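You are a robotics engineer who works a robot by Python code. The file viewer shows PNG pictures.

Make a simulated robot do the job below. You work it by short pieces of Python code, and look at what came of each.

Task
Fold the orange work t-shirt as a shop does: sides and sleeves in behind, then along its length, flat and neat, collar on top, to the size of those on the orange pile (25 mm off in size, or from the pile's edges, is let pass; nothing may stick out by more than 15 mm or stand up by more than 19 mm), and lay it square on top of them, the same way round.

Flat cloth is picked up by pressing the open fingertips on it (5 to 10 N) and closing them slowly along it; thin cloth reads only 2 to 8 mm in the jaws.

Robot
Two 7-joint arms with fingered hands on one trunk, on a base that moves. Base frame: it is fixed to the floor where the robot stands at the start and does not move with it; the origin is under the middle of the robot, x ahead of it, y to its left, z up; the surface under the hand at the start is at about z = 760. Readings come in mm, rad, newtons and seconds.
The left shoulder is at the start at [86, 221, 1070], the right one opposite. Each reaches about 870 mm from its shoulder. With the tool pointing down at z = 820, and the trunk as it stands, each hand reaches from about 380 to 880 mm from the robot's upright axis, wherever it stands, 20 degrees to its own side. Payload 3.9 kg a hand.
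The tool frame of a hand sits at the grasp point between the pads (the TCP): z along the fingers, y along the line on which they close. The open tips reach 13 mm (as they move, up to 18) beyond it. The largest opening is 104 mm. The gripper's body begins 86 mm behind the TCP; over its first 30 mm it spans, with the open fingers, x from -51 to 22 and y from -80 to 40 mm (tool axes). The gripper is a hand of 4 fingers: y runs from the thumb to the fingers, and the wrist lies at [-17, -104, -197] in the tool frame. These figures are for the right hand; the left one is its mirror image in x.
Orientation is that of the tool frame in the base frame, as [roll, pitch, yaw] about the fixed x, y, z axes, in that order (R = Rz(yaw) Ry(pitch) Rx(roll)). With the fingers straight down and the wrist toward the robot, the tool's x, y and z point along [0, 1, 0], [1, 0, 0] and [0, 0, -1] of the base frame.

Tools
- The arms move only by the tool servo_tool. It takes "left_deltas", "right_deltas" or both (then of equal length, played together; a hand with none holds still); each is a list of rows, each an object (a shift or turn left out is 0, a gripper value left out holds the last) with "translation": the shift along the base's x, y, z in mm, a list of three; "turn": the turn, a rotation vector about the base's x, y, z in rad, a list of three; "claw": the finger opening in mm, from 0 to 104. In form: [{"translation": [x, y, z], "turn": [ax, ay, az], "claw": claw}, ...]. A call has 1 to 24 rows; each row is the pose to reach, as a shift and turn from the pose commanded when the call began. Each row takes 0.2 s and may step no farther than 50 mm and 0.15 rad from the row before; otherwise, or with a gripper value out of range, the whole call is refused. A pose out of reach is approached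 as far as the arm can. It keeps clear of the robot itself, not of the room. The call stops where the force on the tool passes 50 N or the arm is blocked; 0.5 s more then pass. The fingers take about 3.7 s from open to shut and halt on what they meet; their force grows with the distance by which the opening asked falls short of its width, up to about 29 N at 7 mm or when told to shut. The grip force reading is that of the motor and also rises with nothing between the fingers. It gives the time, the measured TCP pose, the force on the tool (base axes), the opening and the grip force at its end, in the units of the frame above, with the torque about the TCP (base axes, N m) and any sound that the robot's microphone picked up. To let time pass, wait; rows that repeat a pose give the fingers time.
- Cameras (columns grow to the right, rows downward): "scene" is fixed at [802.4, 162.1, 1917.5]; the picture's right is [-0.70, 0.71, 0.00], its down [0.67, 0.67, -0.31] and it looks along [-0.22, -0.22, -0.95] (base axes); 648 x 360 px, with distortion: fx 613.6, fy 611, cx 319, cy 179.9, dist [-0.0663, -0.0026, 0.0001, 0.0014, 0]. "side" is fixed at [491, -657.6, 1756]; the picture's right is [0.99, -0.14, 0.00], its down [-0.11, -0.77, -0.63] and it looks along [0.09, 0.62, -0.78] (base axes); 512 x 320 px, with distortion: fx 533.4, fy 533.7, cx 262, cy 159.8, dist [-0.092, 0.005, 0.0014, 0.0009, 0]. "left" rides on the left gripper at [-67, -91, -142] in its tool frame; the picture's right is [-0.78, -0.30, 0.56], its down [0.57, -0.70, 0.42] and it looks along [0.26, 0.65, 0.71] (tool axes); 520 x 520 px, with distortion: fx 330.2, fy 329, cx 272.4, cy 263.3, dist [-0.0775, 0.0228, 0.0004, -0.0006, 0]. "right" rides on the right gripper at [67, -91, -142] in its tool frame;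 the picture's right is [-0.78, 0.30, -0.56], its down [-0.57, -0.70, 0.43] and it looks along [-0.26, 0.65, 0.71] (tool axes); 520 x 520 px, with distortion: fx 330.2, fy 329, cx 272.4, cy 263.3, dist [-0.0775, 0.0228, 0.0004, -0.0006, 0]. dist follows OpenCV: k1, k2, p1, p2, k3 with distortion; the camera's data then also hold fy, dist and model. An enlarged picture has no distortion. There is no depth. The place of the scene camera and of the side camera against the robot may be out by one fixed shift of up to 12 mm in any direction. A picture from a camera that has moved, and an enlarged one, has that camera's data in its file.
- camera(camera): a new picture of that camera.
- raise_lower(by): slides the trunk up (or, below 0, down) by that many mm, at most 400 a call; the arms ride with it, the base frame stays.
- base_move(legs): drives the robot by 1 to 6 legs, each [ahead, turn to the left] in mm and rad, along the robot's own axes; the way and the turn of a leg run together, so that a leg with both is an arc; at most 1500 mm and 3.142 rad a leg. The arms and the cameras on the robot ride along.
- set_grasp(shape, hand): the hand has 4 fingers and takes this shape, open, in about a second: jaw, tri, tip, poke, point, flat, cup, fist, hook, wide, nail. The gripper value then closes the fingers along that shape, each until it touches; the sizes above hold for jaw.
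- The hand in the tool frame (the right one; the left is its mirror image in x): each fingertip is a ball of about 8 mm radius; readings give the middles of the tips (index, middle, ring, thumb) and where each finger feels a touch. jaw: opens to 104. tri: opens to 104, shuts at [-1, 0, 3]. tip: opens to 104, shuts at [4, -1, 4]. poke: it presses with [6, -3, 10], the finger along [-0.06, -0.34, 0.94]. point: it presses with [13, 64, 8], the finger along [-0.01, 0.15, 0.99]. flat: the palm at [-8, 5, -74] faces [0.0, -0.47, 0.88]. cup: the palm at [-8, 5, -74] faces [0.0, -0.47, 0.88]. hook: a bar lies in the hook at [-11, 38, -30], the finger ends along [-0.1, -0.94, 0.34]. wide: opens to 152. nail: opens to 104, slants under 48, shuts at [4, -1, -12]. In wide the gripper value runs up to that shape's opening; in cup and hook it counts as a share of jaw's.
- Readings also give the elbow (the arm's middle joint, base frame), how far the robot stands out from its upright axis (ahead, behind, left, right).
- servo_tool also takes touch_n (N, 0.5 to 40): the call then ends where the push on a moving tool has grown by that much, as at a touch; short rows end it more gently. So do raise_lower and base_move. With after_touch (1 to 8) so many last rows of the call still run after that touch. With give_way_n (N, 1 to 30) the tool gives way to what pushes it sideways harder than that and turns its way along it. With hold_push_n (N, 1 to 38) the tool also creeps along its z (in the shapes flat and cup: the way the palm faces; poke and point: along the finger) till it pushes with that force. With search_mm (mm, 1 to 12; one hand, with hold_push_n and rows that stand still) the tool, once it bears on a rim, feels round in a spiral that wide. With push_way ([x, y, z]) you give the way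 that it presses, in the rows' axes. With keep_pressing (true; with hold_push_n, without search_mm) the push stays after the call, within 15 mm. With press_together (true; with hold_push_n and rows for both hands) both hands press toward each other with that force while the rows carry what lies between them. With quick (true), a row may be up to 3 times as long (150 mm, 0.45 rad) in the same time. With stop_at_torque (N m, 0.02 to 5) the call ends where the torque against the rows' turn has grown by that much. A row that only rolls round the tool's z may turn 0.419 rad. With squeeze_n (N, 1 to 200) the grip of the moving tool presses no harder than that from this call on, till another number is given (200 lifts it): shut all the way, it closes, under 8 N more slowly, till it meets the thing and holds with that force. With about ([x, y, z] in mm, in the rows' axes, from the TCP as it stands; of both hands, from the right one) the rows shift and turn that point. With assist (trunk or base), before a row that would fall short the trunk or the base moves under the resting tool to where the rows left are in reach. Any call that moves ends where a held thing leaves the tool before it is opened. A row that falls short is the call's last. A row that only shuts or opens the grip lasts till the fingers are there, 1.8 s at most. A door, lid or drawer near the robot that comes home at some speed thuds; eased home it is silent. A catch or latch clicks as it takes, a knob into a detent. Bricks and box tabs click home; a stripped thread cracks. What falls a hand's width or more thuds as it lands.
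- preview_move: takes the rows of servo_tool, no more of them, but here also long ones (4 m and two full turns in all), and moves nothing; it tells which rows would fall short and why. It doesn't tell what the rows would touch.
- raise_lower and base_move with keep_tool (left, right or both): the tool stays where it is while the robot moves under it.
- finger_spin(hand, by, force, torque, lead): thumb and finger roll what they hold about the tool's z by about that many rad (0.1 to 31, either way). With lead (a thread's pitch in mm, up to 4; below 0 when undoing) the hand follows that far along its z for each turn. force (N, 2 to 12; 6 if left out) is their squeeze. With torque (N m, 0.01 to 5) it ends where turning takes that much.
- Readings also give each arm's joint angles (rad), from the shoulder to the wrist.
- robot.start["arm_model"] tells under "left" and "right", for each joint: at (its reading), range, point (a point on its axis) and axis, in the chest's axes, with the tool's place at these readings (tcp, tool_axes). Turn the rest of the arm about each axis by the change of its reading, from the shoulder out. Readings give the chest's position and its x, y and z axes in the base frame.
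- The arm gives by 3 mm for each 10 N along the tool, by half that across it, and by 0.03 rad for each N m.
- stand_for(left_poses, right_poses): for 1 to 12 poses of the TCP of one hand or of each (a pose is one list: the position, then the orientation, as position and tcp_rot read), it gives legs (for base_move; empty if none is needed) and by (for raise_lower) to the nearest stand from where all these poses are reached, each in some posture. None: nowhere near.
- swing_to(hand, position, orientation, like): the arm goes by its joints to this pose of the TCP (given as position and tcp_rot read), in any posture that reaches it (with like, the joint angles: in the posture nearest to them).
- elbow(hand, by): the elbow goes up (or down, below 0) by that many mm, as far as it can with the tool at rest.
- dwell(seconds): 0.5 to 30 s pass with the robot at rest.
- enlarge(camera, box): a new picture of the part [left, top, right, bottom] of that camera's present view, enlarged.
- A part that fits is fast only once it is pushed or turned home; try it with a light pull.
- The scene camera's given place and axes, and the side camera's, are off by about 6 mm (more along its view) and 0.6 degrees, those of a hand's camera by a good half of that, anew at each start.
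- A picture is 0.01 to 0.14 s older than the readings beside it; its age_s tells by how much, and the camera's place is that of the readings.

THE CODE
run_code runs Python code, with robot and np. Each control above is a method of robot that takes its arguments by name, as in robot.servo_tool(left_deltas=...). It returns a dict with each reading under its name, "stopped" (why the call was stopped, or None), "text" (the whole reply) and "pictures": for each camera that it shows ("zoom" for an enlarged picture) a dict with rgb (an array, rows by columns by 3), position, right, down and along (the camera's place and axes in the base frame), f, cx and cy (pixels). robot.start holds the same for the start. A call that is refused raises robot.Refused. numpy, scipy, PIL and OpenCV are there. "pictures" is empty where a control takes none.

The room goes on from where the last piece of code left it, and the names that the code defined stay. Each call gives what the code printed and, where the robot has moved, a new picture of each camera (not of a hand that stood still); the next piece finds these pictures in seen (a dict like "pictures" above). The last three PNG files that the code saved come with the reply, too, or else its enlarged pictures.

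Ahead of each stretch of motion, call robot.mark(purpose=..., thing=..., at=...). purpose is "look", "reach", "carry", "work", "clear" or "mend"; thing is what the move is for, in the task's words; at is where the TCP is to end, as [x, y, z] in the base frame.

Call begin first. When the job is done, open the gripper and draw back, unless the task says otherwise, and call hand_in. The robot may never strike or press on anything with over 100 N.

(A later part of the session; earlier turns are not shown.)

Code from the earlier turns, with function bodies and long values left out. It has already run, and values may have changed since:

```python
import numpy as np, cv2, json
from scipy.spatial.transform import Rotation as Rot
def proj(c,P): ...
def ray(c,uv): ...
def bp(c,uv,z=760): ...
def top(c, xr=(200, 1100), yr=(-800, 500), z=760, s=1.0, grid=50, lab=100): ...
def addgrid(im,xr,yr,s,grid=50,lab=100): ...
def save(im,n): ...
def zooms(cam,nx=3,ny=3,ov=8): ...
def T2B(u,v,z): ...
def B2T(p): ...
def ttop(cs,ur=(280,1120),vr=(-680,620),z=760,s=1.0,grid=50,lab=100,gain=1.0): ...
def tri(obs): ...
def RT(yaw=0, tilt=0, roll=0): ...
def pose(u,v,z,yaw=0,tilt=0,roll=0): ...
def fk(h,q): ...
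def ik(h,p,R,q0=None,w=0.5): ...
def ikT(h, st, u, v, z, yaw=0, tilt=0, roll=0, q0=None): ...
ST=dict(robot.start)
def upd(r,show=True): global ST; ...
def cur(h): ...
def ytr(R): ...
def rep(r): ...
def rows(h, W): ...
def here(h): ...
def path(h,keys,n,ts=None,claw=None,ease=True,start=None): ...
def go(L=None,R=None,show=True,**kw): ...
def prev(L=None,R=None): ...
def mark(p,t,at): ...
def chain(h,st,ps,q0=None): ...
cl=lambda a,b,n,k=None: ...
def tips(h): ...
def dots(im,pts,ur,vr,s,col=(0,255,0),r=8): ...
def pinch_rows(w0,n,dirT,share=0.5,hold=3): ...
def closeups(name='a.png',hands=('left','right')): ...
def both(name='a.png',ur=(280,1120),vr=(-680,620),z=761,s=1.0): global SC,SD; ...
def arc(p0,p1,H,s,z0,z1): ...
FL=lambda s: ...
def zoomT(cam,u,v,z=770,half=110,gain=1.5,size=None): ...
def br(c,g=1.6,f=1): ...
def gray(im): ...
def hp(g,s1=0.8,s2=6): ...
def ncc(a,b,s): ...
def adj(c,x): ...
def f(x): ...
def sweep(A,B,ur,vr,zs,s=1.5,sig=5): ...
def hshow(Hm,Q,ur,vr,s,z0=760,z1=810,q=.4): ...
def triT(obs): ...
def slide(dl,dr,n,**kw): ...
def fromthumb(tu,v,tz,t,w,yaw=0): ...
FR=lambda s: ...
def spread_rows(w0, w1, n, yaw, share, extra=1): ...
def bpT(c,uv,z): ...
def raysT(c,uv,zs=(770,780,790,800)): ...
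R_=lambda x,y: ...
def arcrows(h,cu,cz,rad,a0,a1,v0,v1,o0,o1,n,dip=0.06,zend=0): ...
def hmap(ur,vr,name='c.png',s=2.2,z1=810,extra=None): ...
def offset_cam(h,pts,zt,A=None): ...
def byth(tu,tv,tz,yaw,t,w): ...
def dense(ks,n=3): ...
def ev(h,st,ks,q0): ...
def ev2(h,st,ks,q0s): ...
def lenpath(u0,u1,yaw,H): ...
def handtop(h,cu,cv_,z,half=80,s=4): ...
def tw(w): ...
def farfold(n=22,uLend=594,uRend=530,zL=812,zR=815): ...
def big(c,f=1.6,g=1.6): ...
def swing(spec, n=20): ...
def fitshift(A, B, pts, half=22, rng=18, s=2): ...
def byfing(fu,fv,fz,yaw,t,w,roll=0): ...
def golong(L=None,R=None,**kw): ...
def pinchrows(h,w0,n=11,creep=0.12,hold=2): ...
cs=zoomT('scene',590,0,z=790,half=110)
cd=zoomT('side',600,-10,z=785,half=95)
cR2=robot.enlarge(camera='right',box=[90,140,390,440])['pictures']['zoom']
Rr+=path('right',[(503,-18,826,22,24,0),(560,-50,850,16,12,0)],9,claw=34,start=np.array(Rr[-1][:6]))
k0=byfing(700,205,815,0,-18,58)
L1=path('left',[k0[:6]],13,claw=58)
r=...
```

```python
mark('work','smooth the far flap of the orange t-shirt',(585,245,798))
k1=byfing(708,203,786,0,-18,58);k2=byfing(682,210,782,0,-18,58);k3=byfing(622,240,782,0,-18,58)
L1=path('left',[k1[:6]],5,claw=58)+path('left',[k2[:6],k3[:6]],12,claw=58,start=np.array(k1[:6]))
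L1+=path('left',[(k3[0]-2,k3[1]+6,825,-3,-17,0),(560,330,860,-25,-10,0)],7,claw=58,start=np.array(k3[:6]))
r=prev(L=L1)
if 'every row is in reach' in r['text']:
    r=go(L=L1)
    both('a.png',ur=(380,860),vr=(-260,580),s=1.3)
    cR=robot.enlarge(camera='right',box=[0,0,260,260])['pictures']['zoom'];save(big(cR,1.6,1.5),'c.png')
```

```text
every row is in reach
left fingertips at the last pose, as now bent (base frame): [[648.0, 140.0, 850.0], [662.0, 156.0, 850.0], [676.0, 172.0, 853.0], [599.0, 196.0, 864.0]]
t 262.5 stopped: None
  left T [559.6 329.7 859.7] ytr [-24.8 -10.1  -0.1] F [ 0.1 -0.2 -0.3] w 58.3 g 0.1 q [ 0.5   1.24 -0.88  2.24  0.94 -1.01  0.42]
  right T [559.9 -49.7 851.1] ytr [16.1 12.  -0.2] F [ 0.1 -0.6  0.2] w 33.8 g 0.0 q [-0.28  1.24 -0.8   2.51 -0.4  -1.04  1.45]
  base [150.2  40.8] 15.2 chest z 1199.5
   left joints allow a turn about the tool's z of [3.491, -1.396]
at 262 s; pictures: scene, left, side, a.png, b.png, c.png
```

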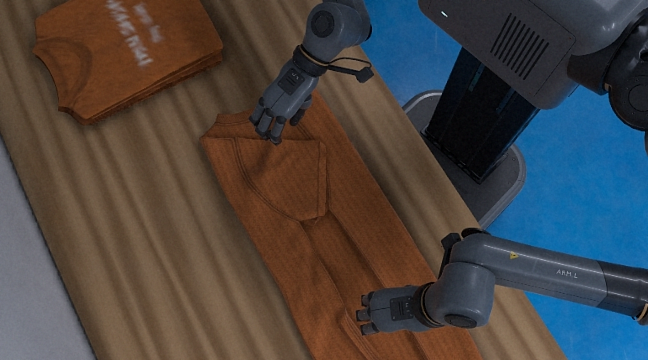

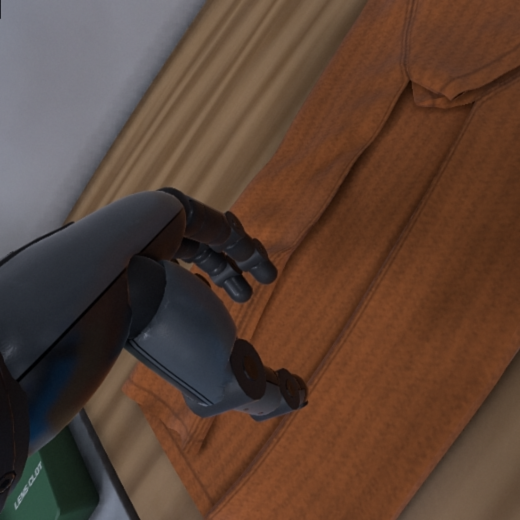

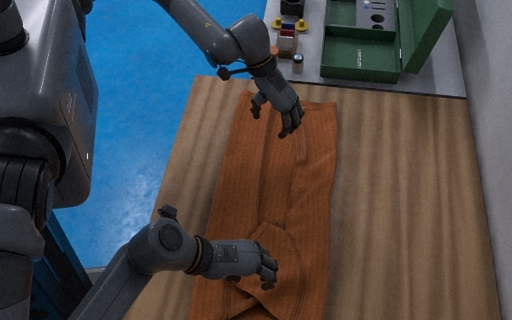

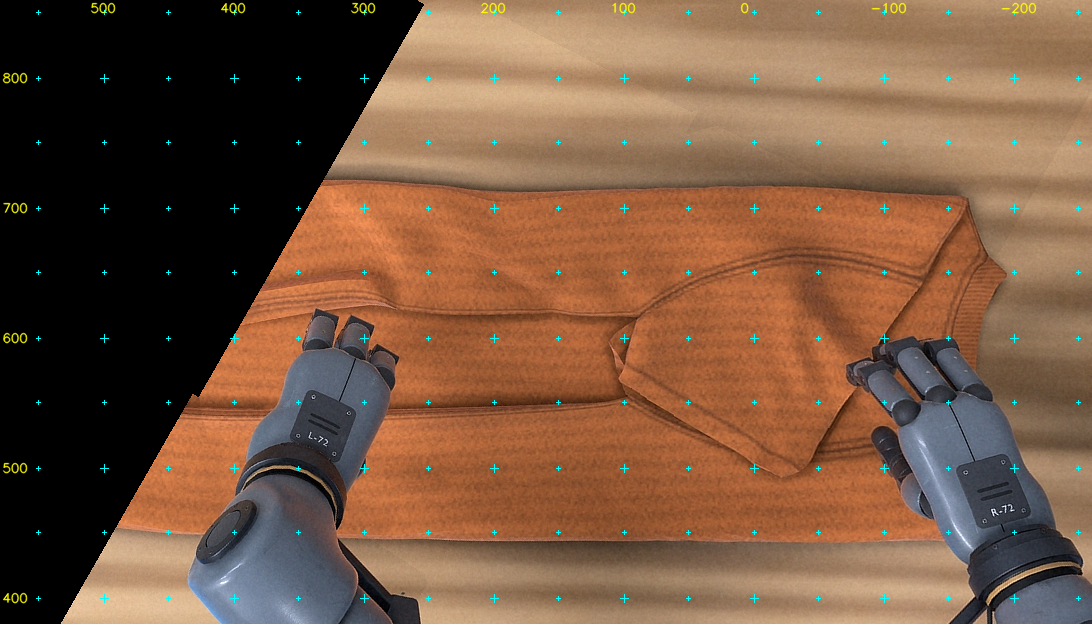

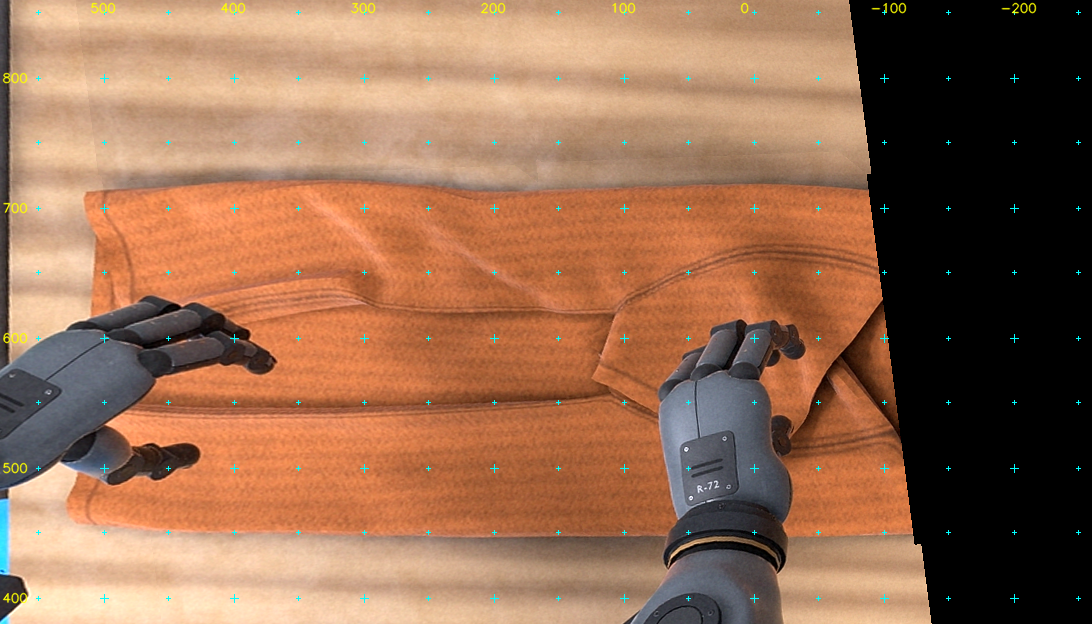

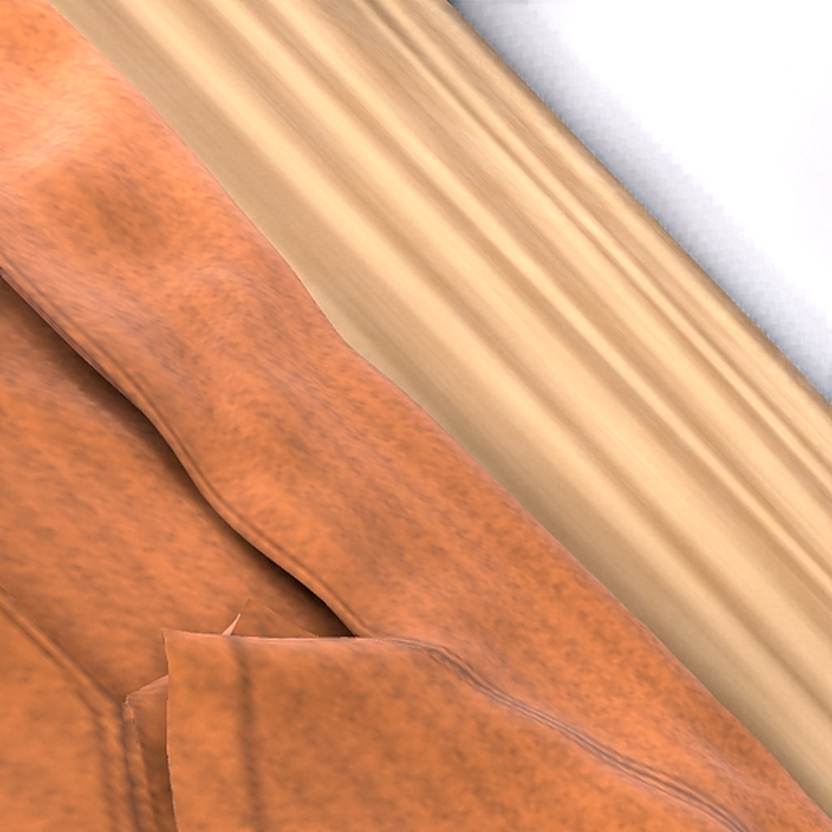

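```python
def lenkeys(H,yl=-90,yr=85):
    L=[(497,467,780,yl,0,0),(497,430,800,yl,0,0),(497,380,780+0.6*H,yl,-5,0),(497,270,780+0.95*H,yl,-12,0),(497,160,780+H,yl,-20,0),(497,40,780+0.8*H,yl,-28,0),(497,-45,780+0.4*H,yl,-34,0),(497,-77,805,yl,-36,0)]
    R=[(665,k[1],k[2]-5,yr,-k[4],0) for k in L]
    return L,R
for st in [(150.2,40.8,15.2,1199),(150.2,40.8,15.2,1150),(150.2,40.8,15.2,1100),(110,100,15.2,1200),(100,140,5,1200),(100,140,5,1150)]:
    for H in (150,200):
        L,R=lenkeys(H);out=[]
        for h,ks in (('left',L),('right',R)):
            q0s=[np.array(ST[h+'_joint angles']),np.array([0.46,1.16,-0.98,2.18,1.45,-0.87,-0.8]) if h=='left' else np.array([1.14,0.6,-1.5,1.0,0.8,-0.3,0.49])]
            e,m,o=ev2(h,st,ks,q0s);q4=[x[2][3] for x in o];out.append((h,round(e,1),round(m,2),round(min(q4),2),round(max(q4),2)))
        print(st,H,out)
```

```text
(150.2, 40.8, 15.2, 1199) 150 [('left', np.float64(0.0), np.float64(0.13), np.float64(1.48), np.float64(2.38)), ('right', np.float64(38.0), np.float64(0.08), np.float64(0.36), np.float64(2.11))]
(150.2, 40.8, 15.2, 1199) 200 [('left', np.float64(0.0), np.float64(0.11), np.float64(1.48), np.float64(2.41)), ('right', np.float64(38.0), np.float64(0.08), np.float64(0.36), np.float64(2.17))]
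(150.2, 40.8, 15.2, 1150) 150 [('left', np.float64(0.0), np.float64(0.11), np.float64(1.57), np.float64(2.41)), ('right', np.float64(227.0), np.float64(0.05), np.float64(0.08), np.float64(0.37))]
(150.2, 40.8, 15.2, 1150) 200 [('left', np.float64(0.0), np.float64(0.11), np.float64(1.58), np.float64(2.41)), ('right', np.float64(238.5), np.float64(0.05), np.float64(0.08), np.float64(0.37))]
(150.2, 40.8, 15.2, 1100) 150 [('left', np.float64(0.0), np.float64(0.11), np.float64(1.65), np.float64(2.41)), ('right', np.float64(6.0), np.float64(0.05), np.float64(0.37), np.float64(2.2))]
(150.2, 40.8, 15.2, 1100) 200 [('left', np.float64(0.0), np.float64(0.14), np.float64(1.65), np.float64(2.37)), ('right', np.float64(6.0), np.float64(0.05), np.float64(0.37), np.float64(2.22))]
(110, 100, 15.2, 1200) 150 [('left', np.float64(7.2), np.float64(0.05), np.float64(1.08), np.float64(2.23)), ('right', np.float64(181.7), np.float64(0.05), np.float64(0.08), np.float64(0.37))]
(110, 100, 15.2, 1200) 200 [('left', np.float64(7.2), np.float64(0.05), np.float64(1.08), np.float64(2.26)), ('right', np.float64(194.7), np.float64(0.05), np.float64(0.08), np.float64(0.37))]
(100, 140, 5, 1200) 150 [('left', np.float64(0.0), np.float64(0.06), np.float64(0.95), np.float64(2.34)), ('right', np.float64(37.6), np.float64(0.08), np.float64(0.36), np.float64(1.79))]
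(100, 140, 5, 1200) 200 [('left', np.float64(0.0), np.float64(0.07), np.float64(0.95), np.float64(2.37)), ('right', np.float64(37.6), np.float64(0.08), np.float64(0.36), np.float64(1.85))]
(100, 140, 5, 1150) 150 [('left', np.float64(0.0), np.float64(0.14), np.float64(1.09), np.float64(2.37)), ('right', np.float64(154.7), np.float64(0.05), np.float64(0.08), np.float64(0.36))]
(100, 140, 5, 1150) 200 [('left', np.float64(0.0), np.float64(0.14), np.float64(1.09), np.float64(2.37)), ('right', np.float64(163.3), np.float64(0.05), np.float64(0.08), np.float64(0.36))]
at 262 s; pictures: none, as the robot has not moved
```

```python
for st in [(150.2,40.8,24,1199),(150.2,40.8,28,1199),(150.2,40.8,32,1199),(150.2,40.8,24,1150),(150.2,40.8,15.2,1080)]:
    for H,yr in ((180,85),(180,90)):
        L,R=lenkeys(H,yr=yr);out=[]
        for h,ks in (('left',L),('right',R)):
            q0s=[np.array(ST[h+'_joint angles']),np.array([0.46,1.16,-0.98,2.18,1.45,-0.87,-0.8])] if h=='left' else [np.array(ST[h+'_joint angles']),np.array([1.14,0.6,-1.5,1.0,0.8,-0.3,0.49]),np.array([1.2,0.1,-1.5,1.0,0.3,-0.6,0.8]),np.array([0.8,0.0,-1.0,1.0,-0.3,-0.6,0.8])]
            e,m,o=ev2(h,st,ks,q0s);q4=[x[2][3] for x in o];out.append((h,round(float(e),1),round(float(m),2),round(float(min(q4)),2),round(float(max(q4)),2),np.round(o[0][2],1).tolist()))
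        print(st,H,yr,out)
print(np.round(o[0][3],0))
```

```text
(150.2, 40.8, 24, 1199) 180 85 [('left', 0.0, 0.11, 1.34, 2.28, [0.7, 1.1, -0.9, 1.6, 1.9, -1.3, -1.6]), ('right', 2.0, 0.21, 0.37, 2.24, [1.3, -0.2, -1.3, 0.4, 1.6, -0.6, -0.4])]
(150.2, 40.8, 24, 1199) 180 90 [('left', 0.0, 0.11, 1.34, 2.28, [0.7, 1.1, -0.9, 1.6, 1.9, -1.3, -1.6]), ('right', 234.4, 0.05, 0.08, 0.37, [1.3, -0.2, -1.2, 0.4, 1.6, -0.7, -0.6])]
(150.2, 40.8, 28, 1199) 180 85 [('left', 4.5, 0.05, 1.31, 2.21, [0.8, 1.0, -1.0, 1.5, 1.9, -1.3, -1.6]), ('right', 0.0, 0.25, 0.68, 2.26, [1.0, -0.1, -0.7, 0.7, 0.8, -0.8, -0.3])]
(150.2, 40.8, 28, 1199) 180 90 [('left', 4.5, 0.05, 1.31, 2.21, [0.8, 1.0, -1.0, 1.5, 1.9, -1.3, -1.6]), ('right', 0.0, 0.3, 0.6, 2.21, [1.0, -0.1, -0.7, 0.6, 1.0, -0.8, -0.5])]
(150.2, 40.8, 32, 1199) 180 85 [('left', 22.9, 0.05, 1.36, 2.15, [0.8, 0.8, -0.9, 1.4, 1.8, -1.4, -1.6]), ('right', 0.0, 0.21, 0.87, 2.3, [0.9, 0.0, -0.7, 0.9, 0.8, -0.9, -0.2])]
(150.2, 40.8, 32, 1199) 180 90 [('left', 22.9, 0.05, 1.36, 2.15, [0.8, 0.8, -0.9, 1.4, 1.8, -1.4, -1.6]), ('right', 0.0, 0.26, 0.86, 2.25, [1.0, 0.1, -1.0, 0.9, 1.1, -0.8, -0.3])]
(150.2, 40.8, 24, 1150) 180 85 [('left', 0.0, 0.16, 1.44, 2.28, [0.7, 1.1, -0.8, 1.7, 1.9, -1.4, -1.5]), ('right', 0.0, 0.24, 0.72, 2.28, [1.1, -0.1, -0.8, 0.7, 0.9, -0.9, -0.3])]
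(150.2, 40.8, 24, 1150) 180 90 [('left', 0.0, 0.16, 1.44, 2.28, [0.7, 1.1, -0.8, 1.7, 1.9, -1.4, -1.5]), ('right', 0.1, 0.29, 0.69, 2.23, [1.2, -0.0, -1.1, 0.7, 1.3, -0.8, -0.4])]
(150.2, 40.8, 15.2, 1080) 180 85 [('left', 0.0, 0.14, 1.67, 2.37, [0.3, 1.4, -0.4, 1.9, 2.0, -1.4, -1.4]), ('right', 1.6, 0.11, 0.37, 2.23, [1.5, -0.3, -1.2, 0.4, 1.6, -0.8, -0.4])]
(150.2, 40.8, 15.2, 1080) 180 90 [('left', 0.0, 0.14, 1.67, 2.37, [0.3, 1.4, -0.4, 1.9, 2.0, -1.4, -1.4]), ('right', 236.7, 0.05, 0.08, 1.93, [1.5, -0.3, -1.1, 0.4, 1.6, -0.8, -0.5])]
[[ 258.  -89. 1080.]
 [ 294. -145. 1098.]
 [ 352.  -84. 1079.]
 [ 467.   81. 1041.]
 [ 534.  169. 1019.]
 [ 676.  357.  971.]
 [ 677.  390.  928.]]
at 262 s; pictures: none, as the robot has not moved
```

```python
mark('reach','hem of the orange t-shirt',(665,467,790))
r=upd(robot.base_move(legs=[[0,float(np.radians(12))]]))
both('a.png',ur=(380,860),vr=(-260,580),s=1.3)
c2=zoomT('side',590,470,z=775,half=110);save(big(c2,2),'c.png')
```

```text
t 263.8 stopped: None
  left T [491.6 408.1 860.5] ytr [-13.  -10.1  -0.1] F [ 0.2  0.1 -0.3] w 58.3 g 0.1 q [ 0.5   1.24 -0.88  2.24  0.94 -1.01  0.42]
  right T [569.5  36.9 850.7] ytr [28.  12.  -0.2] F [-0.  -0.3  0.3] w 33.8 g 0.0 q [-0.28  1.24 -0.8   2.51 -0.4  -1.04  1.45]
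  base [148.3  37.9] 27.2 chest z 1199.5
at 264 s; pictures: scene, right, left, side, a.png, b.png, c.png
```

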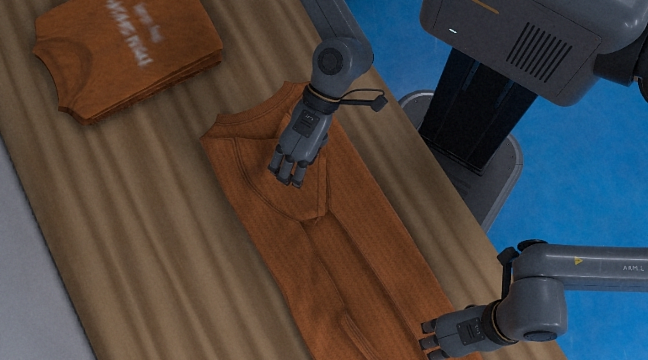

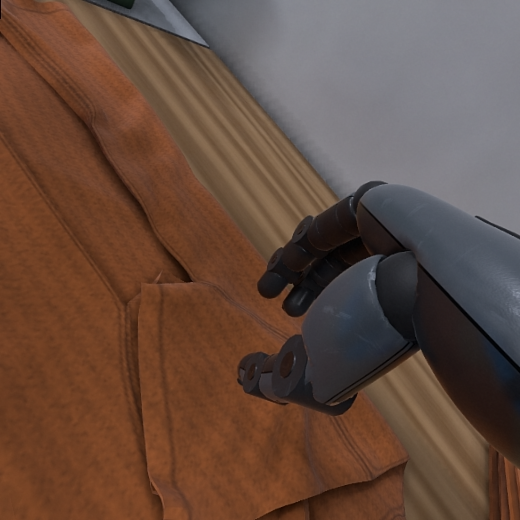

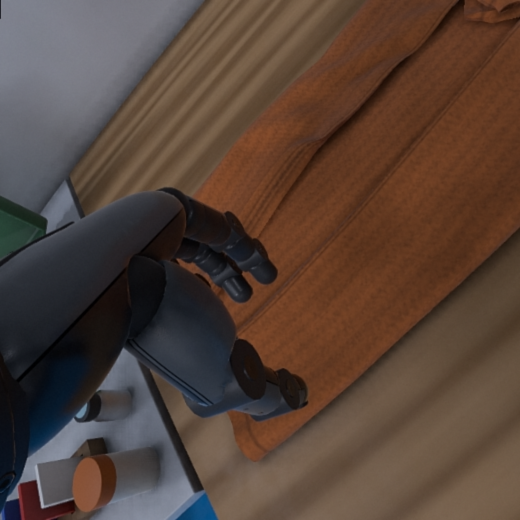

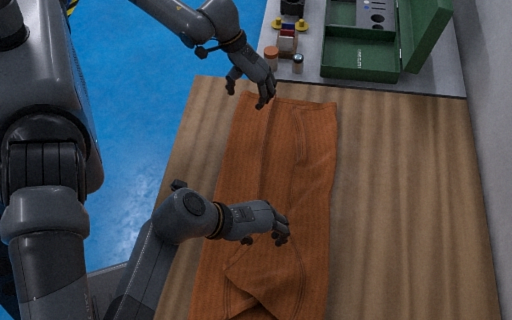

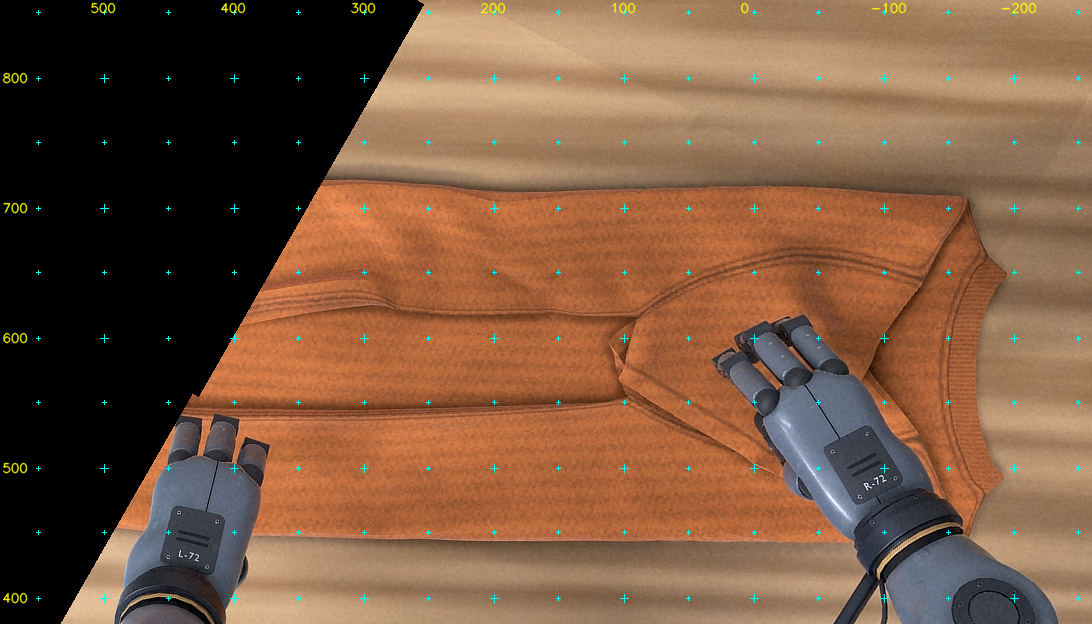

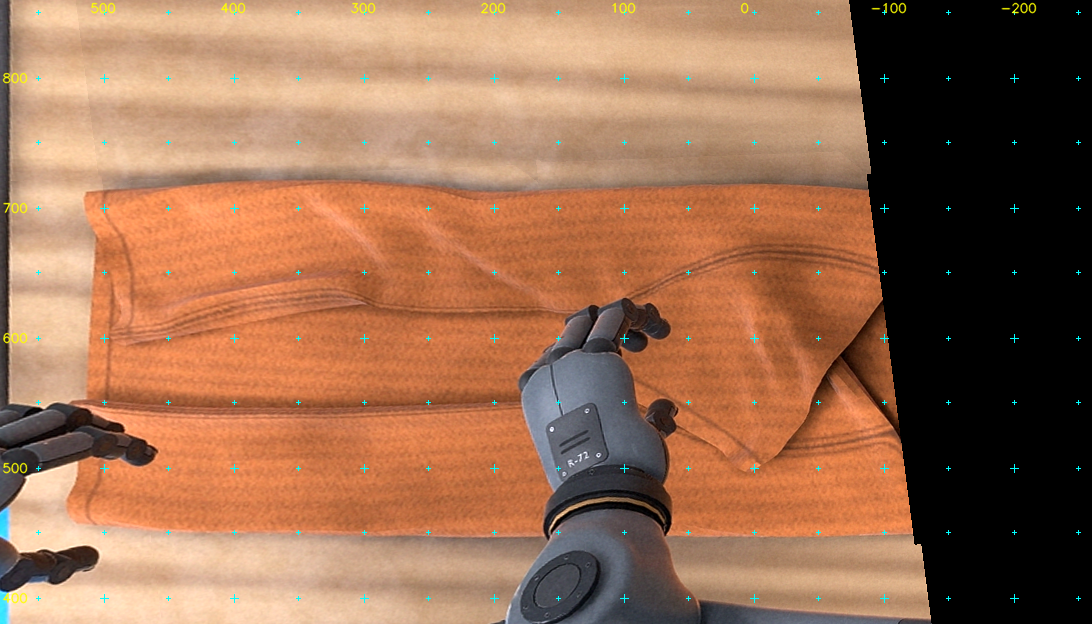

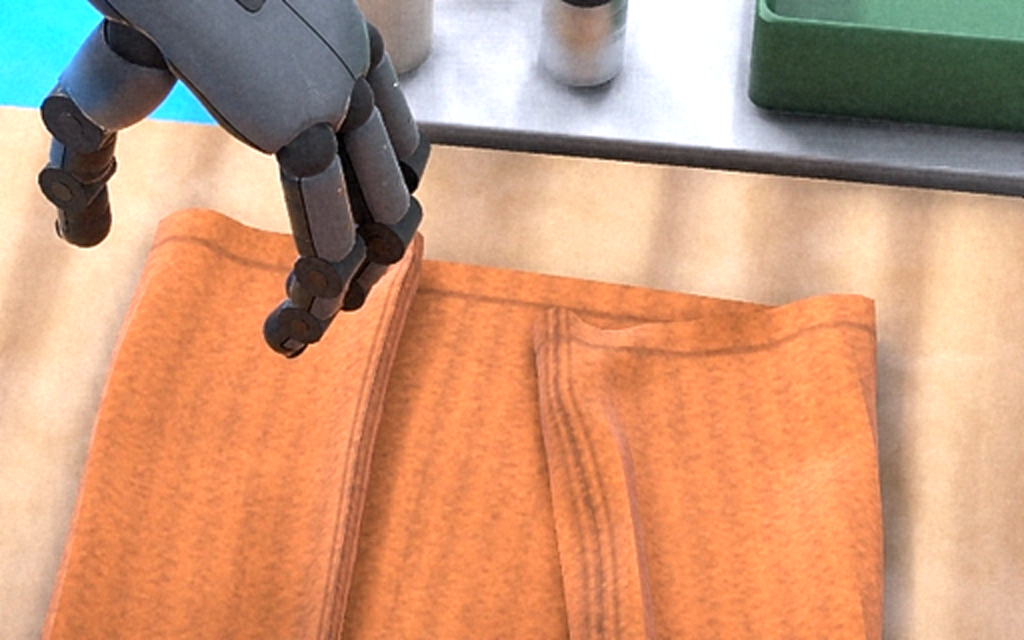

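```python
mark('work','smooth the far flap of the orange t-shirt',(632,365,785))
k0=byfing(648,222,815,88,-9,66);k1=byfing(647,232,779,88,-9,66);k2=byfing(630,410,778,88,-9,66)
Rr=path('right',[(615,120,850,62,0,0),k0[:6],k1[:6]],13,claw=list(np.minimum(66,np.linspace(37,72,13))))+path('right',[k2[:6]],11,claw=66,start=np.array(k1[:6]))
L1=path('left',[(494,440,858,-55,-4,0),(497,468,835,-90,1,0)],24,claw=list(np.linspace(58,68,24)))
r=prev(L1,Rr)
if 'every row is in reach' in r['text']:
    r=go(L1,Rr)
    both('a.png',ur=(380,860),vr=(-260,580),s=1.3)
    cR=robot.enlarge(camera='right',box=[100,120,440,460])['pictures']['zoom'];save(big(cR,1.6,1.5),'c.png')
```

```text
every row is in reach
left fingertips at the last pose, as now bent (base frame): [[583.0, 287.0, 832.0], [604.0, 282.0, 832.0], [625.0, 276.0, 836.0], [614.0, 357.0, 831.0]]
right fingertips at the last pose, as now bent (base frame): [[703.0, 217.0, 781.0], [722.0, 211.0, 781.0], [742.0, 205.0, 785.0], [696.0, 166.0, 790.0]]
Traceback (most recent call last):
  File "code143", line 8, in <module>
    r=go(L1,Rr)
  File "code8", line 47, in go
    return upd(robot.servo_tool(**a,**kw),show)
               ~~~~~~~~~~~~~~~~^^^^^^^^^^
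Refused: row 8 steps farther than a row can; nothing moved
at 264 s; pictures: scene, side
```

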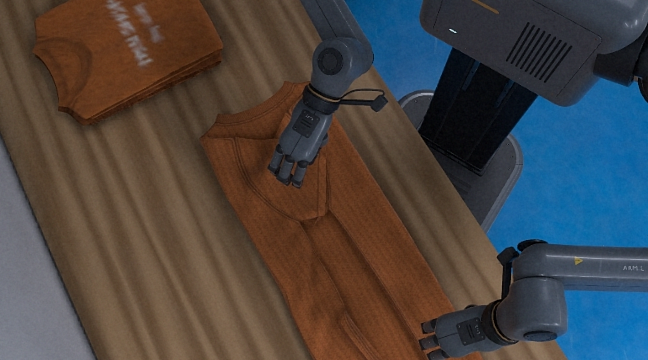

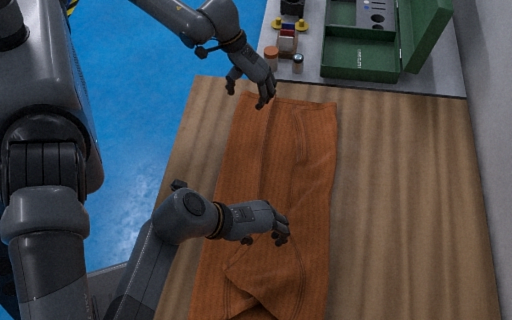

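```python
def maxstep(h,W):
    P=[here(h)]+[np.array(w[:6],float) for w in W]
    return max(np.linalg.norm(a[:3]-b[:3]) for a,b in zip(P,P[1:])),max(Rot.from_matrix(RT(*a[3:])@RT(*b[3:]).T).magnitude() for a,b in zip(P,P[1:]))
Rr=path('right',[(612,115,848,60,1,0),k0[:6],k1[:6]],17,claw=list(np.minimum(66,np.linspace(37,72,17))))+path('right',[k2[:6]],13,claw=66,start=np.array(k1[:6]))
L1=path('left',[(494,440,858,-55,-4,0),(497,468,835,-90,1,0)],30,claw=list(np.linspace(58,68,30)))
print(maxstep('right',Rr),maxstep('left',L1))
r=go(L1[:17],Rr[:17],show=False);r=go(L1[17:],Rr[17:])
both('a.png',ur=(380,860),vr=(-260,580),s=1.3)
cR=robot.enlarge(camera='right',box=[100,120,440,460])['pictures']['zoom'];save(big(cR,1.6,1.5),'c.png')
```

```text
(np.float64(17.515022331919262), 0.12083389277730969) (np.float64(2.9629702581489656), 0.05797513419687901)
t 270.7 stopped: None
  left T [496.9 468.  834.7] ytr [-90.2   0.9  -0. ] F [-0.1  0.1 -0.2] w 68.8 g 0.1 q [ 0.73  1.04 -0.84  1.6   1.9  -1.42 -1.52]
  right T [628.6 369.4 788.5] ytr [87.9 -9.4 -0. ] F [ 0.1 -0.5  0. ] w 64.4 g 0.1 q [ 1.02  0.4  -1.26  1.37  1.06 -0.91  0.11]
  base [148.2  37.8] 27.2 chest z 1199.2
   left joints allow a turn about the tool's z of [1.92, -3.84]
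   right joints allow a turn about the tool's z of [1.92, -0.873]
at 271 s; pictures: scene, right, left, side, a.png, b.png, c.png
```

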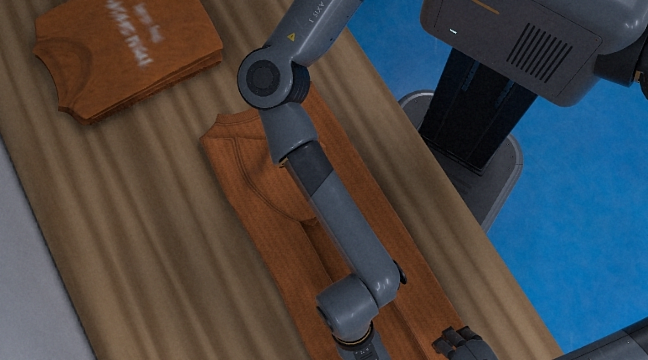

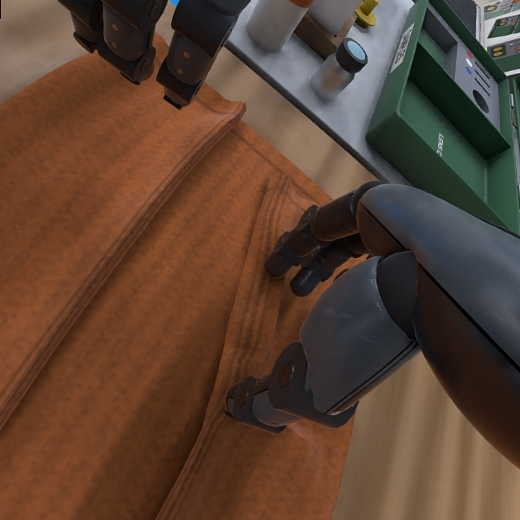

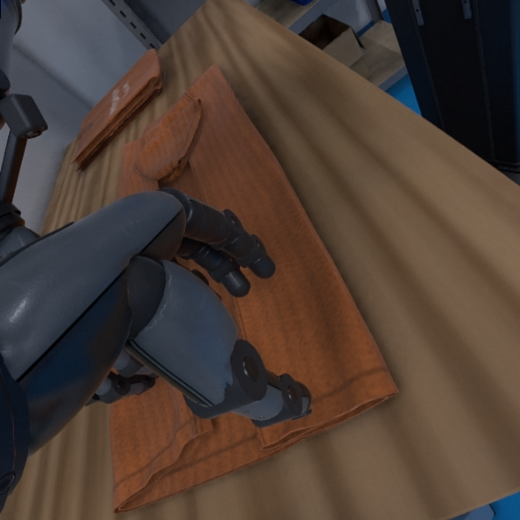

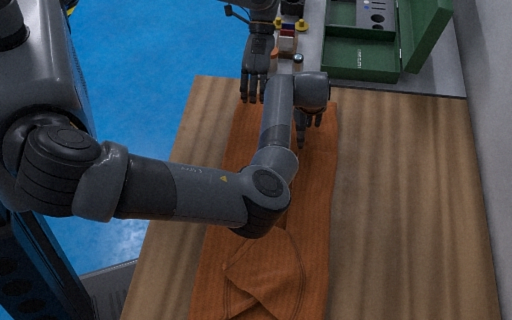

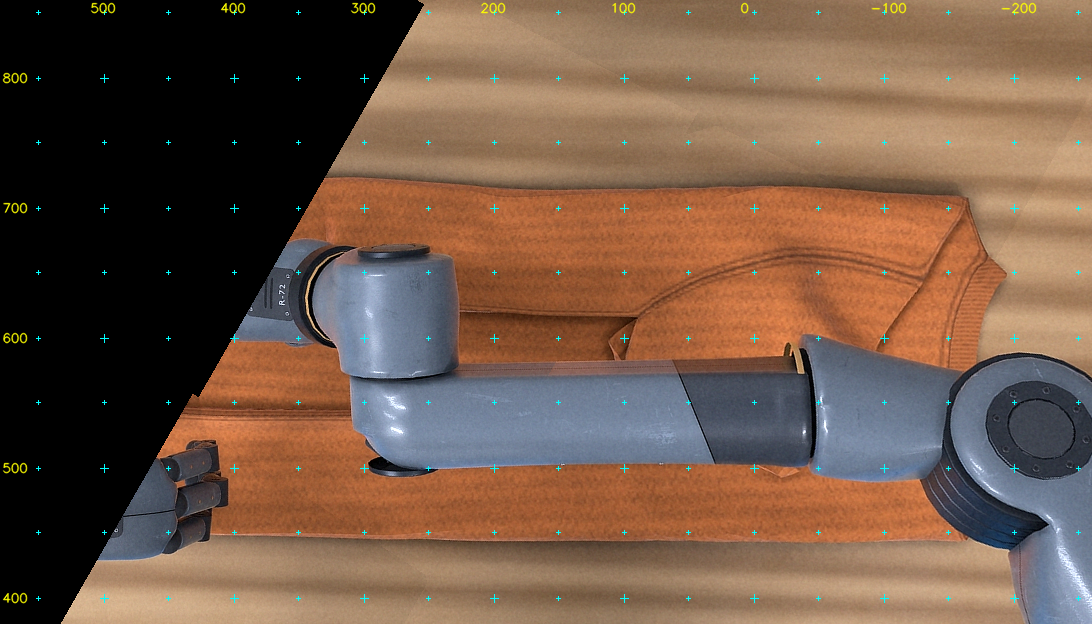

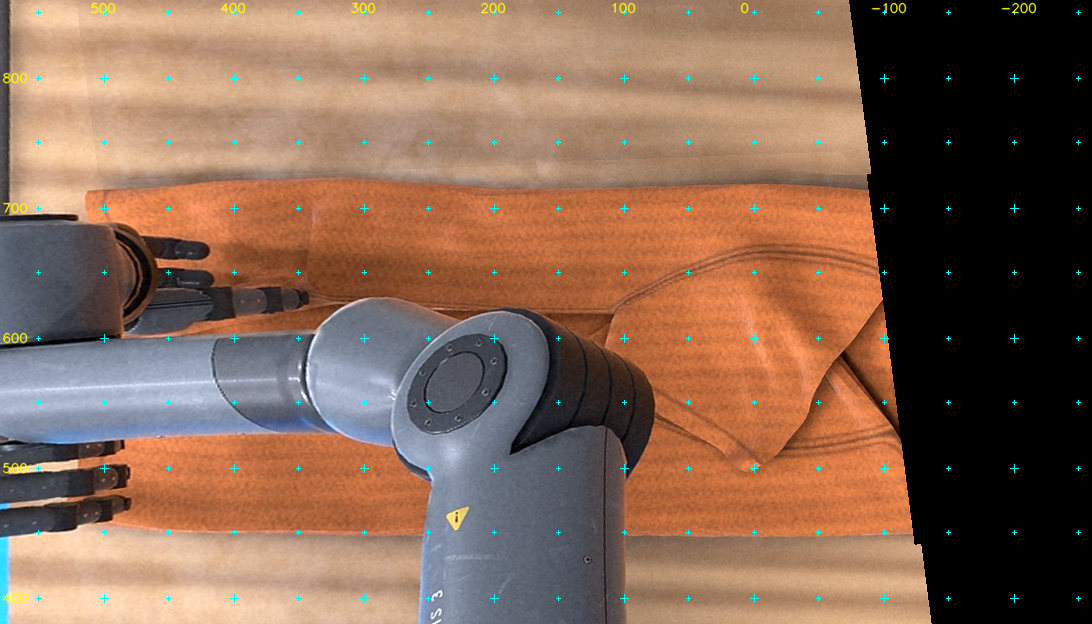

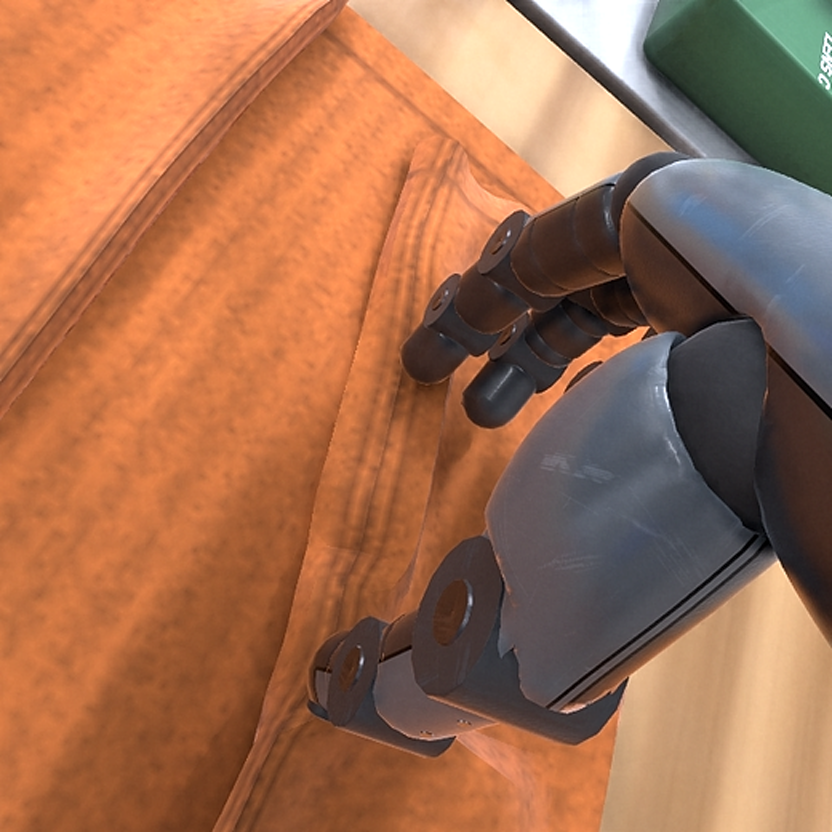

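```python
cL=robot.enlarge(camera='left',box=[90,300,420,520])['pictures']['zoom'];save(big(cL,2,1.8),'a.png')
BL=zooms('left',3,3);BR=zooms('right',3,3)
ur,vr=(420,740),(330,540)
save(np.hstack([dots(ttop(BL,ur,vr,768,2.6,grid=10,lab=20,gain=1.6),tips('left'),ur,vr,2.6),dots(ttop(BR,ur,vr,762,2.6,grid=10,lab=20,gain=1.4),tips('right'),ur,vr,2.6)]),'b.png')
A=[zoomT('scene',u,v,half=110) for u in (520,660) for v in (100,230,340)]
Hm,Q=hmap((590,740),(60,360),'c.png',s=3,z1=800)
```

```text
at 271 s; pictures: a.png, b.png, c.png
```

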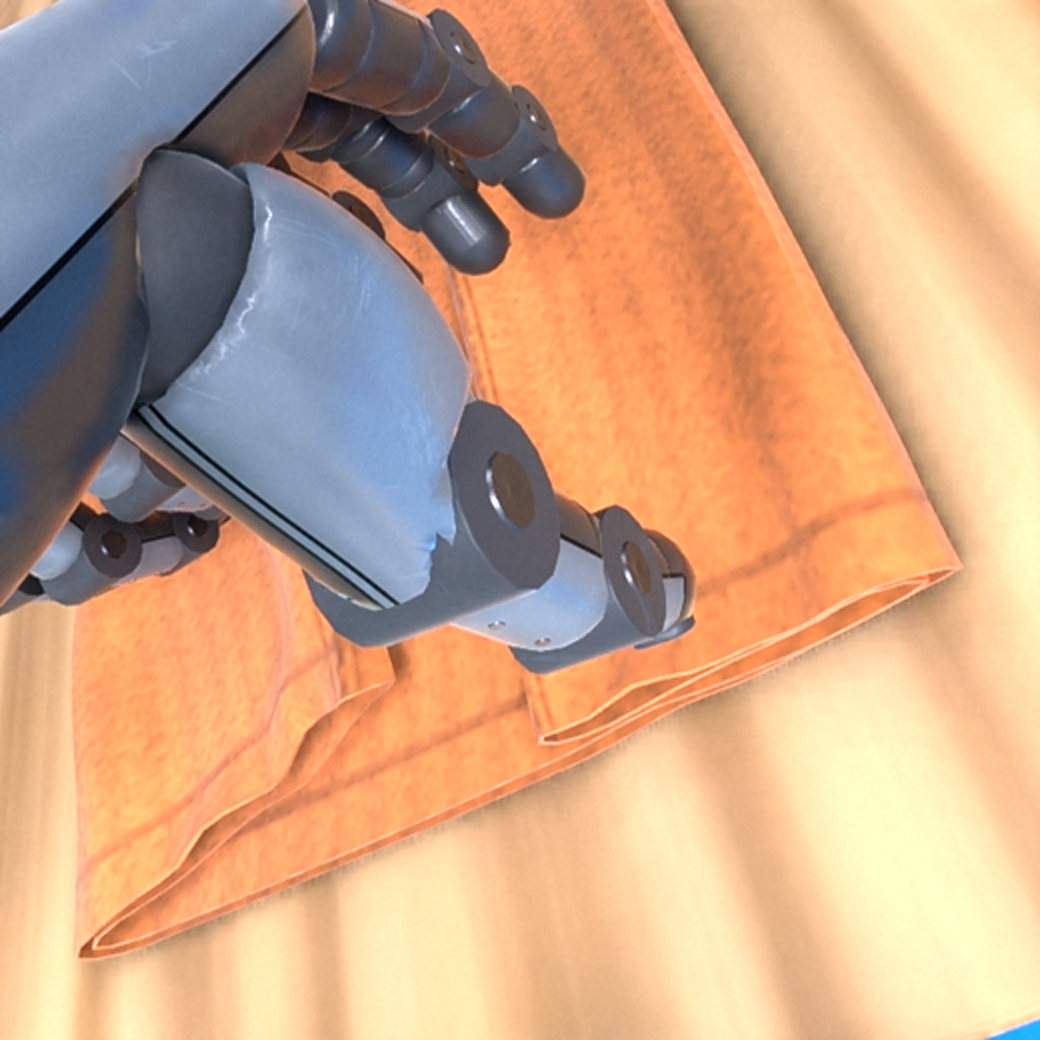

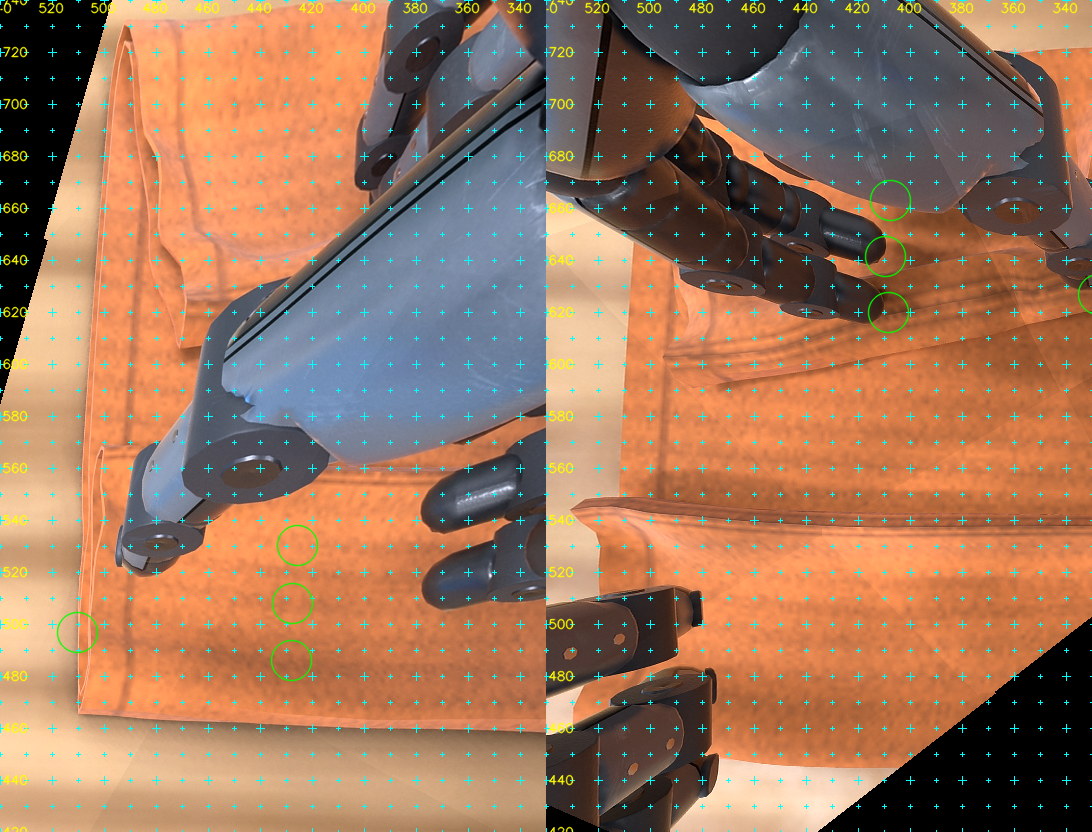

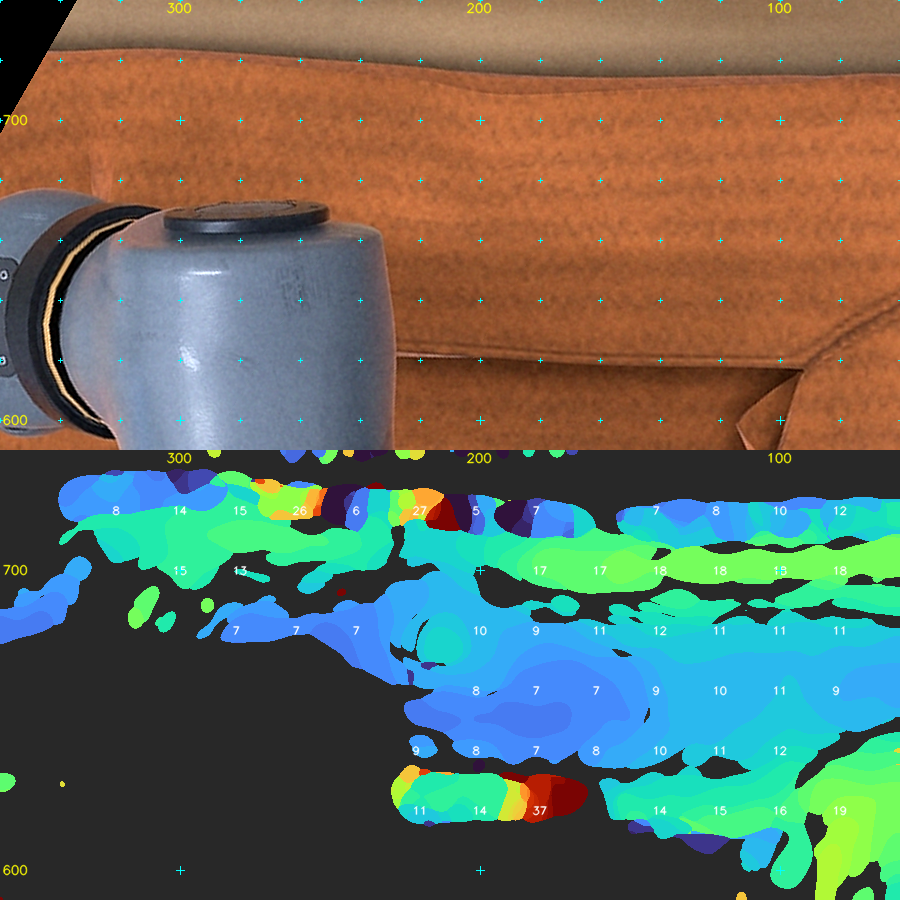

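```python
k1=byfing(630,410,773,88,-9,65);k2=byfing(632,433,773,88,-9,65)
Rr=path('right',[k1[:6]],2)+path('right',[k2[:6]],5,start=np.array(k1[:6]))
r=go(R=Rr)
cL=robot.enlarge(camera='left',box=[90,300,420,520])['pictures']['zoom'];save(big(cL,2,1.8),'a.png')
cR=robot.enlarge(camera='right',box=[100,120,440,460])['pictures']['zoom'];save(big(cR,1.6,1.5),'c.png')
```

```text
t 272.5 stopped: None
  left T [496.7 468.3 834.6] ytr [-90.1   0.8   0. ] F [-0.1  0.5 -0.2] w 68.8 g 0.0 q [ 0.73  1.04 -0.84  1.6   1.9  -1.42 -1.52]
  right T [630.5 393.2 782.9] ytr [87.9 -9.  -0.2] F [ 0.5 -0.6  0.2] w 64.1 g 0.1 q [ 1.04  0.31 -1.27  1.24  1.08 -0.89  0.07]
  base [148.2  37.8] 27.2 chest z 1199.2
   right joints allow a turn about the tool's z of [1.571, -0.698]
at 273 s; pictures: scene, right, side, a.png, c.png
```

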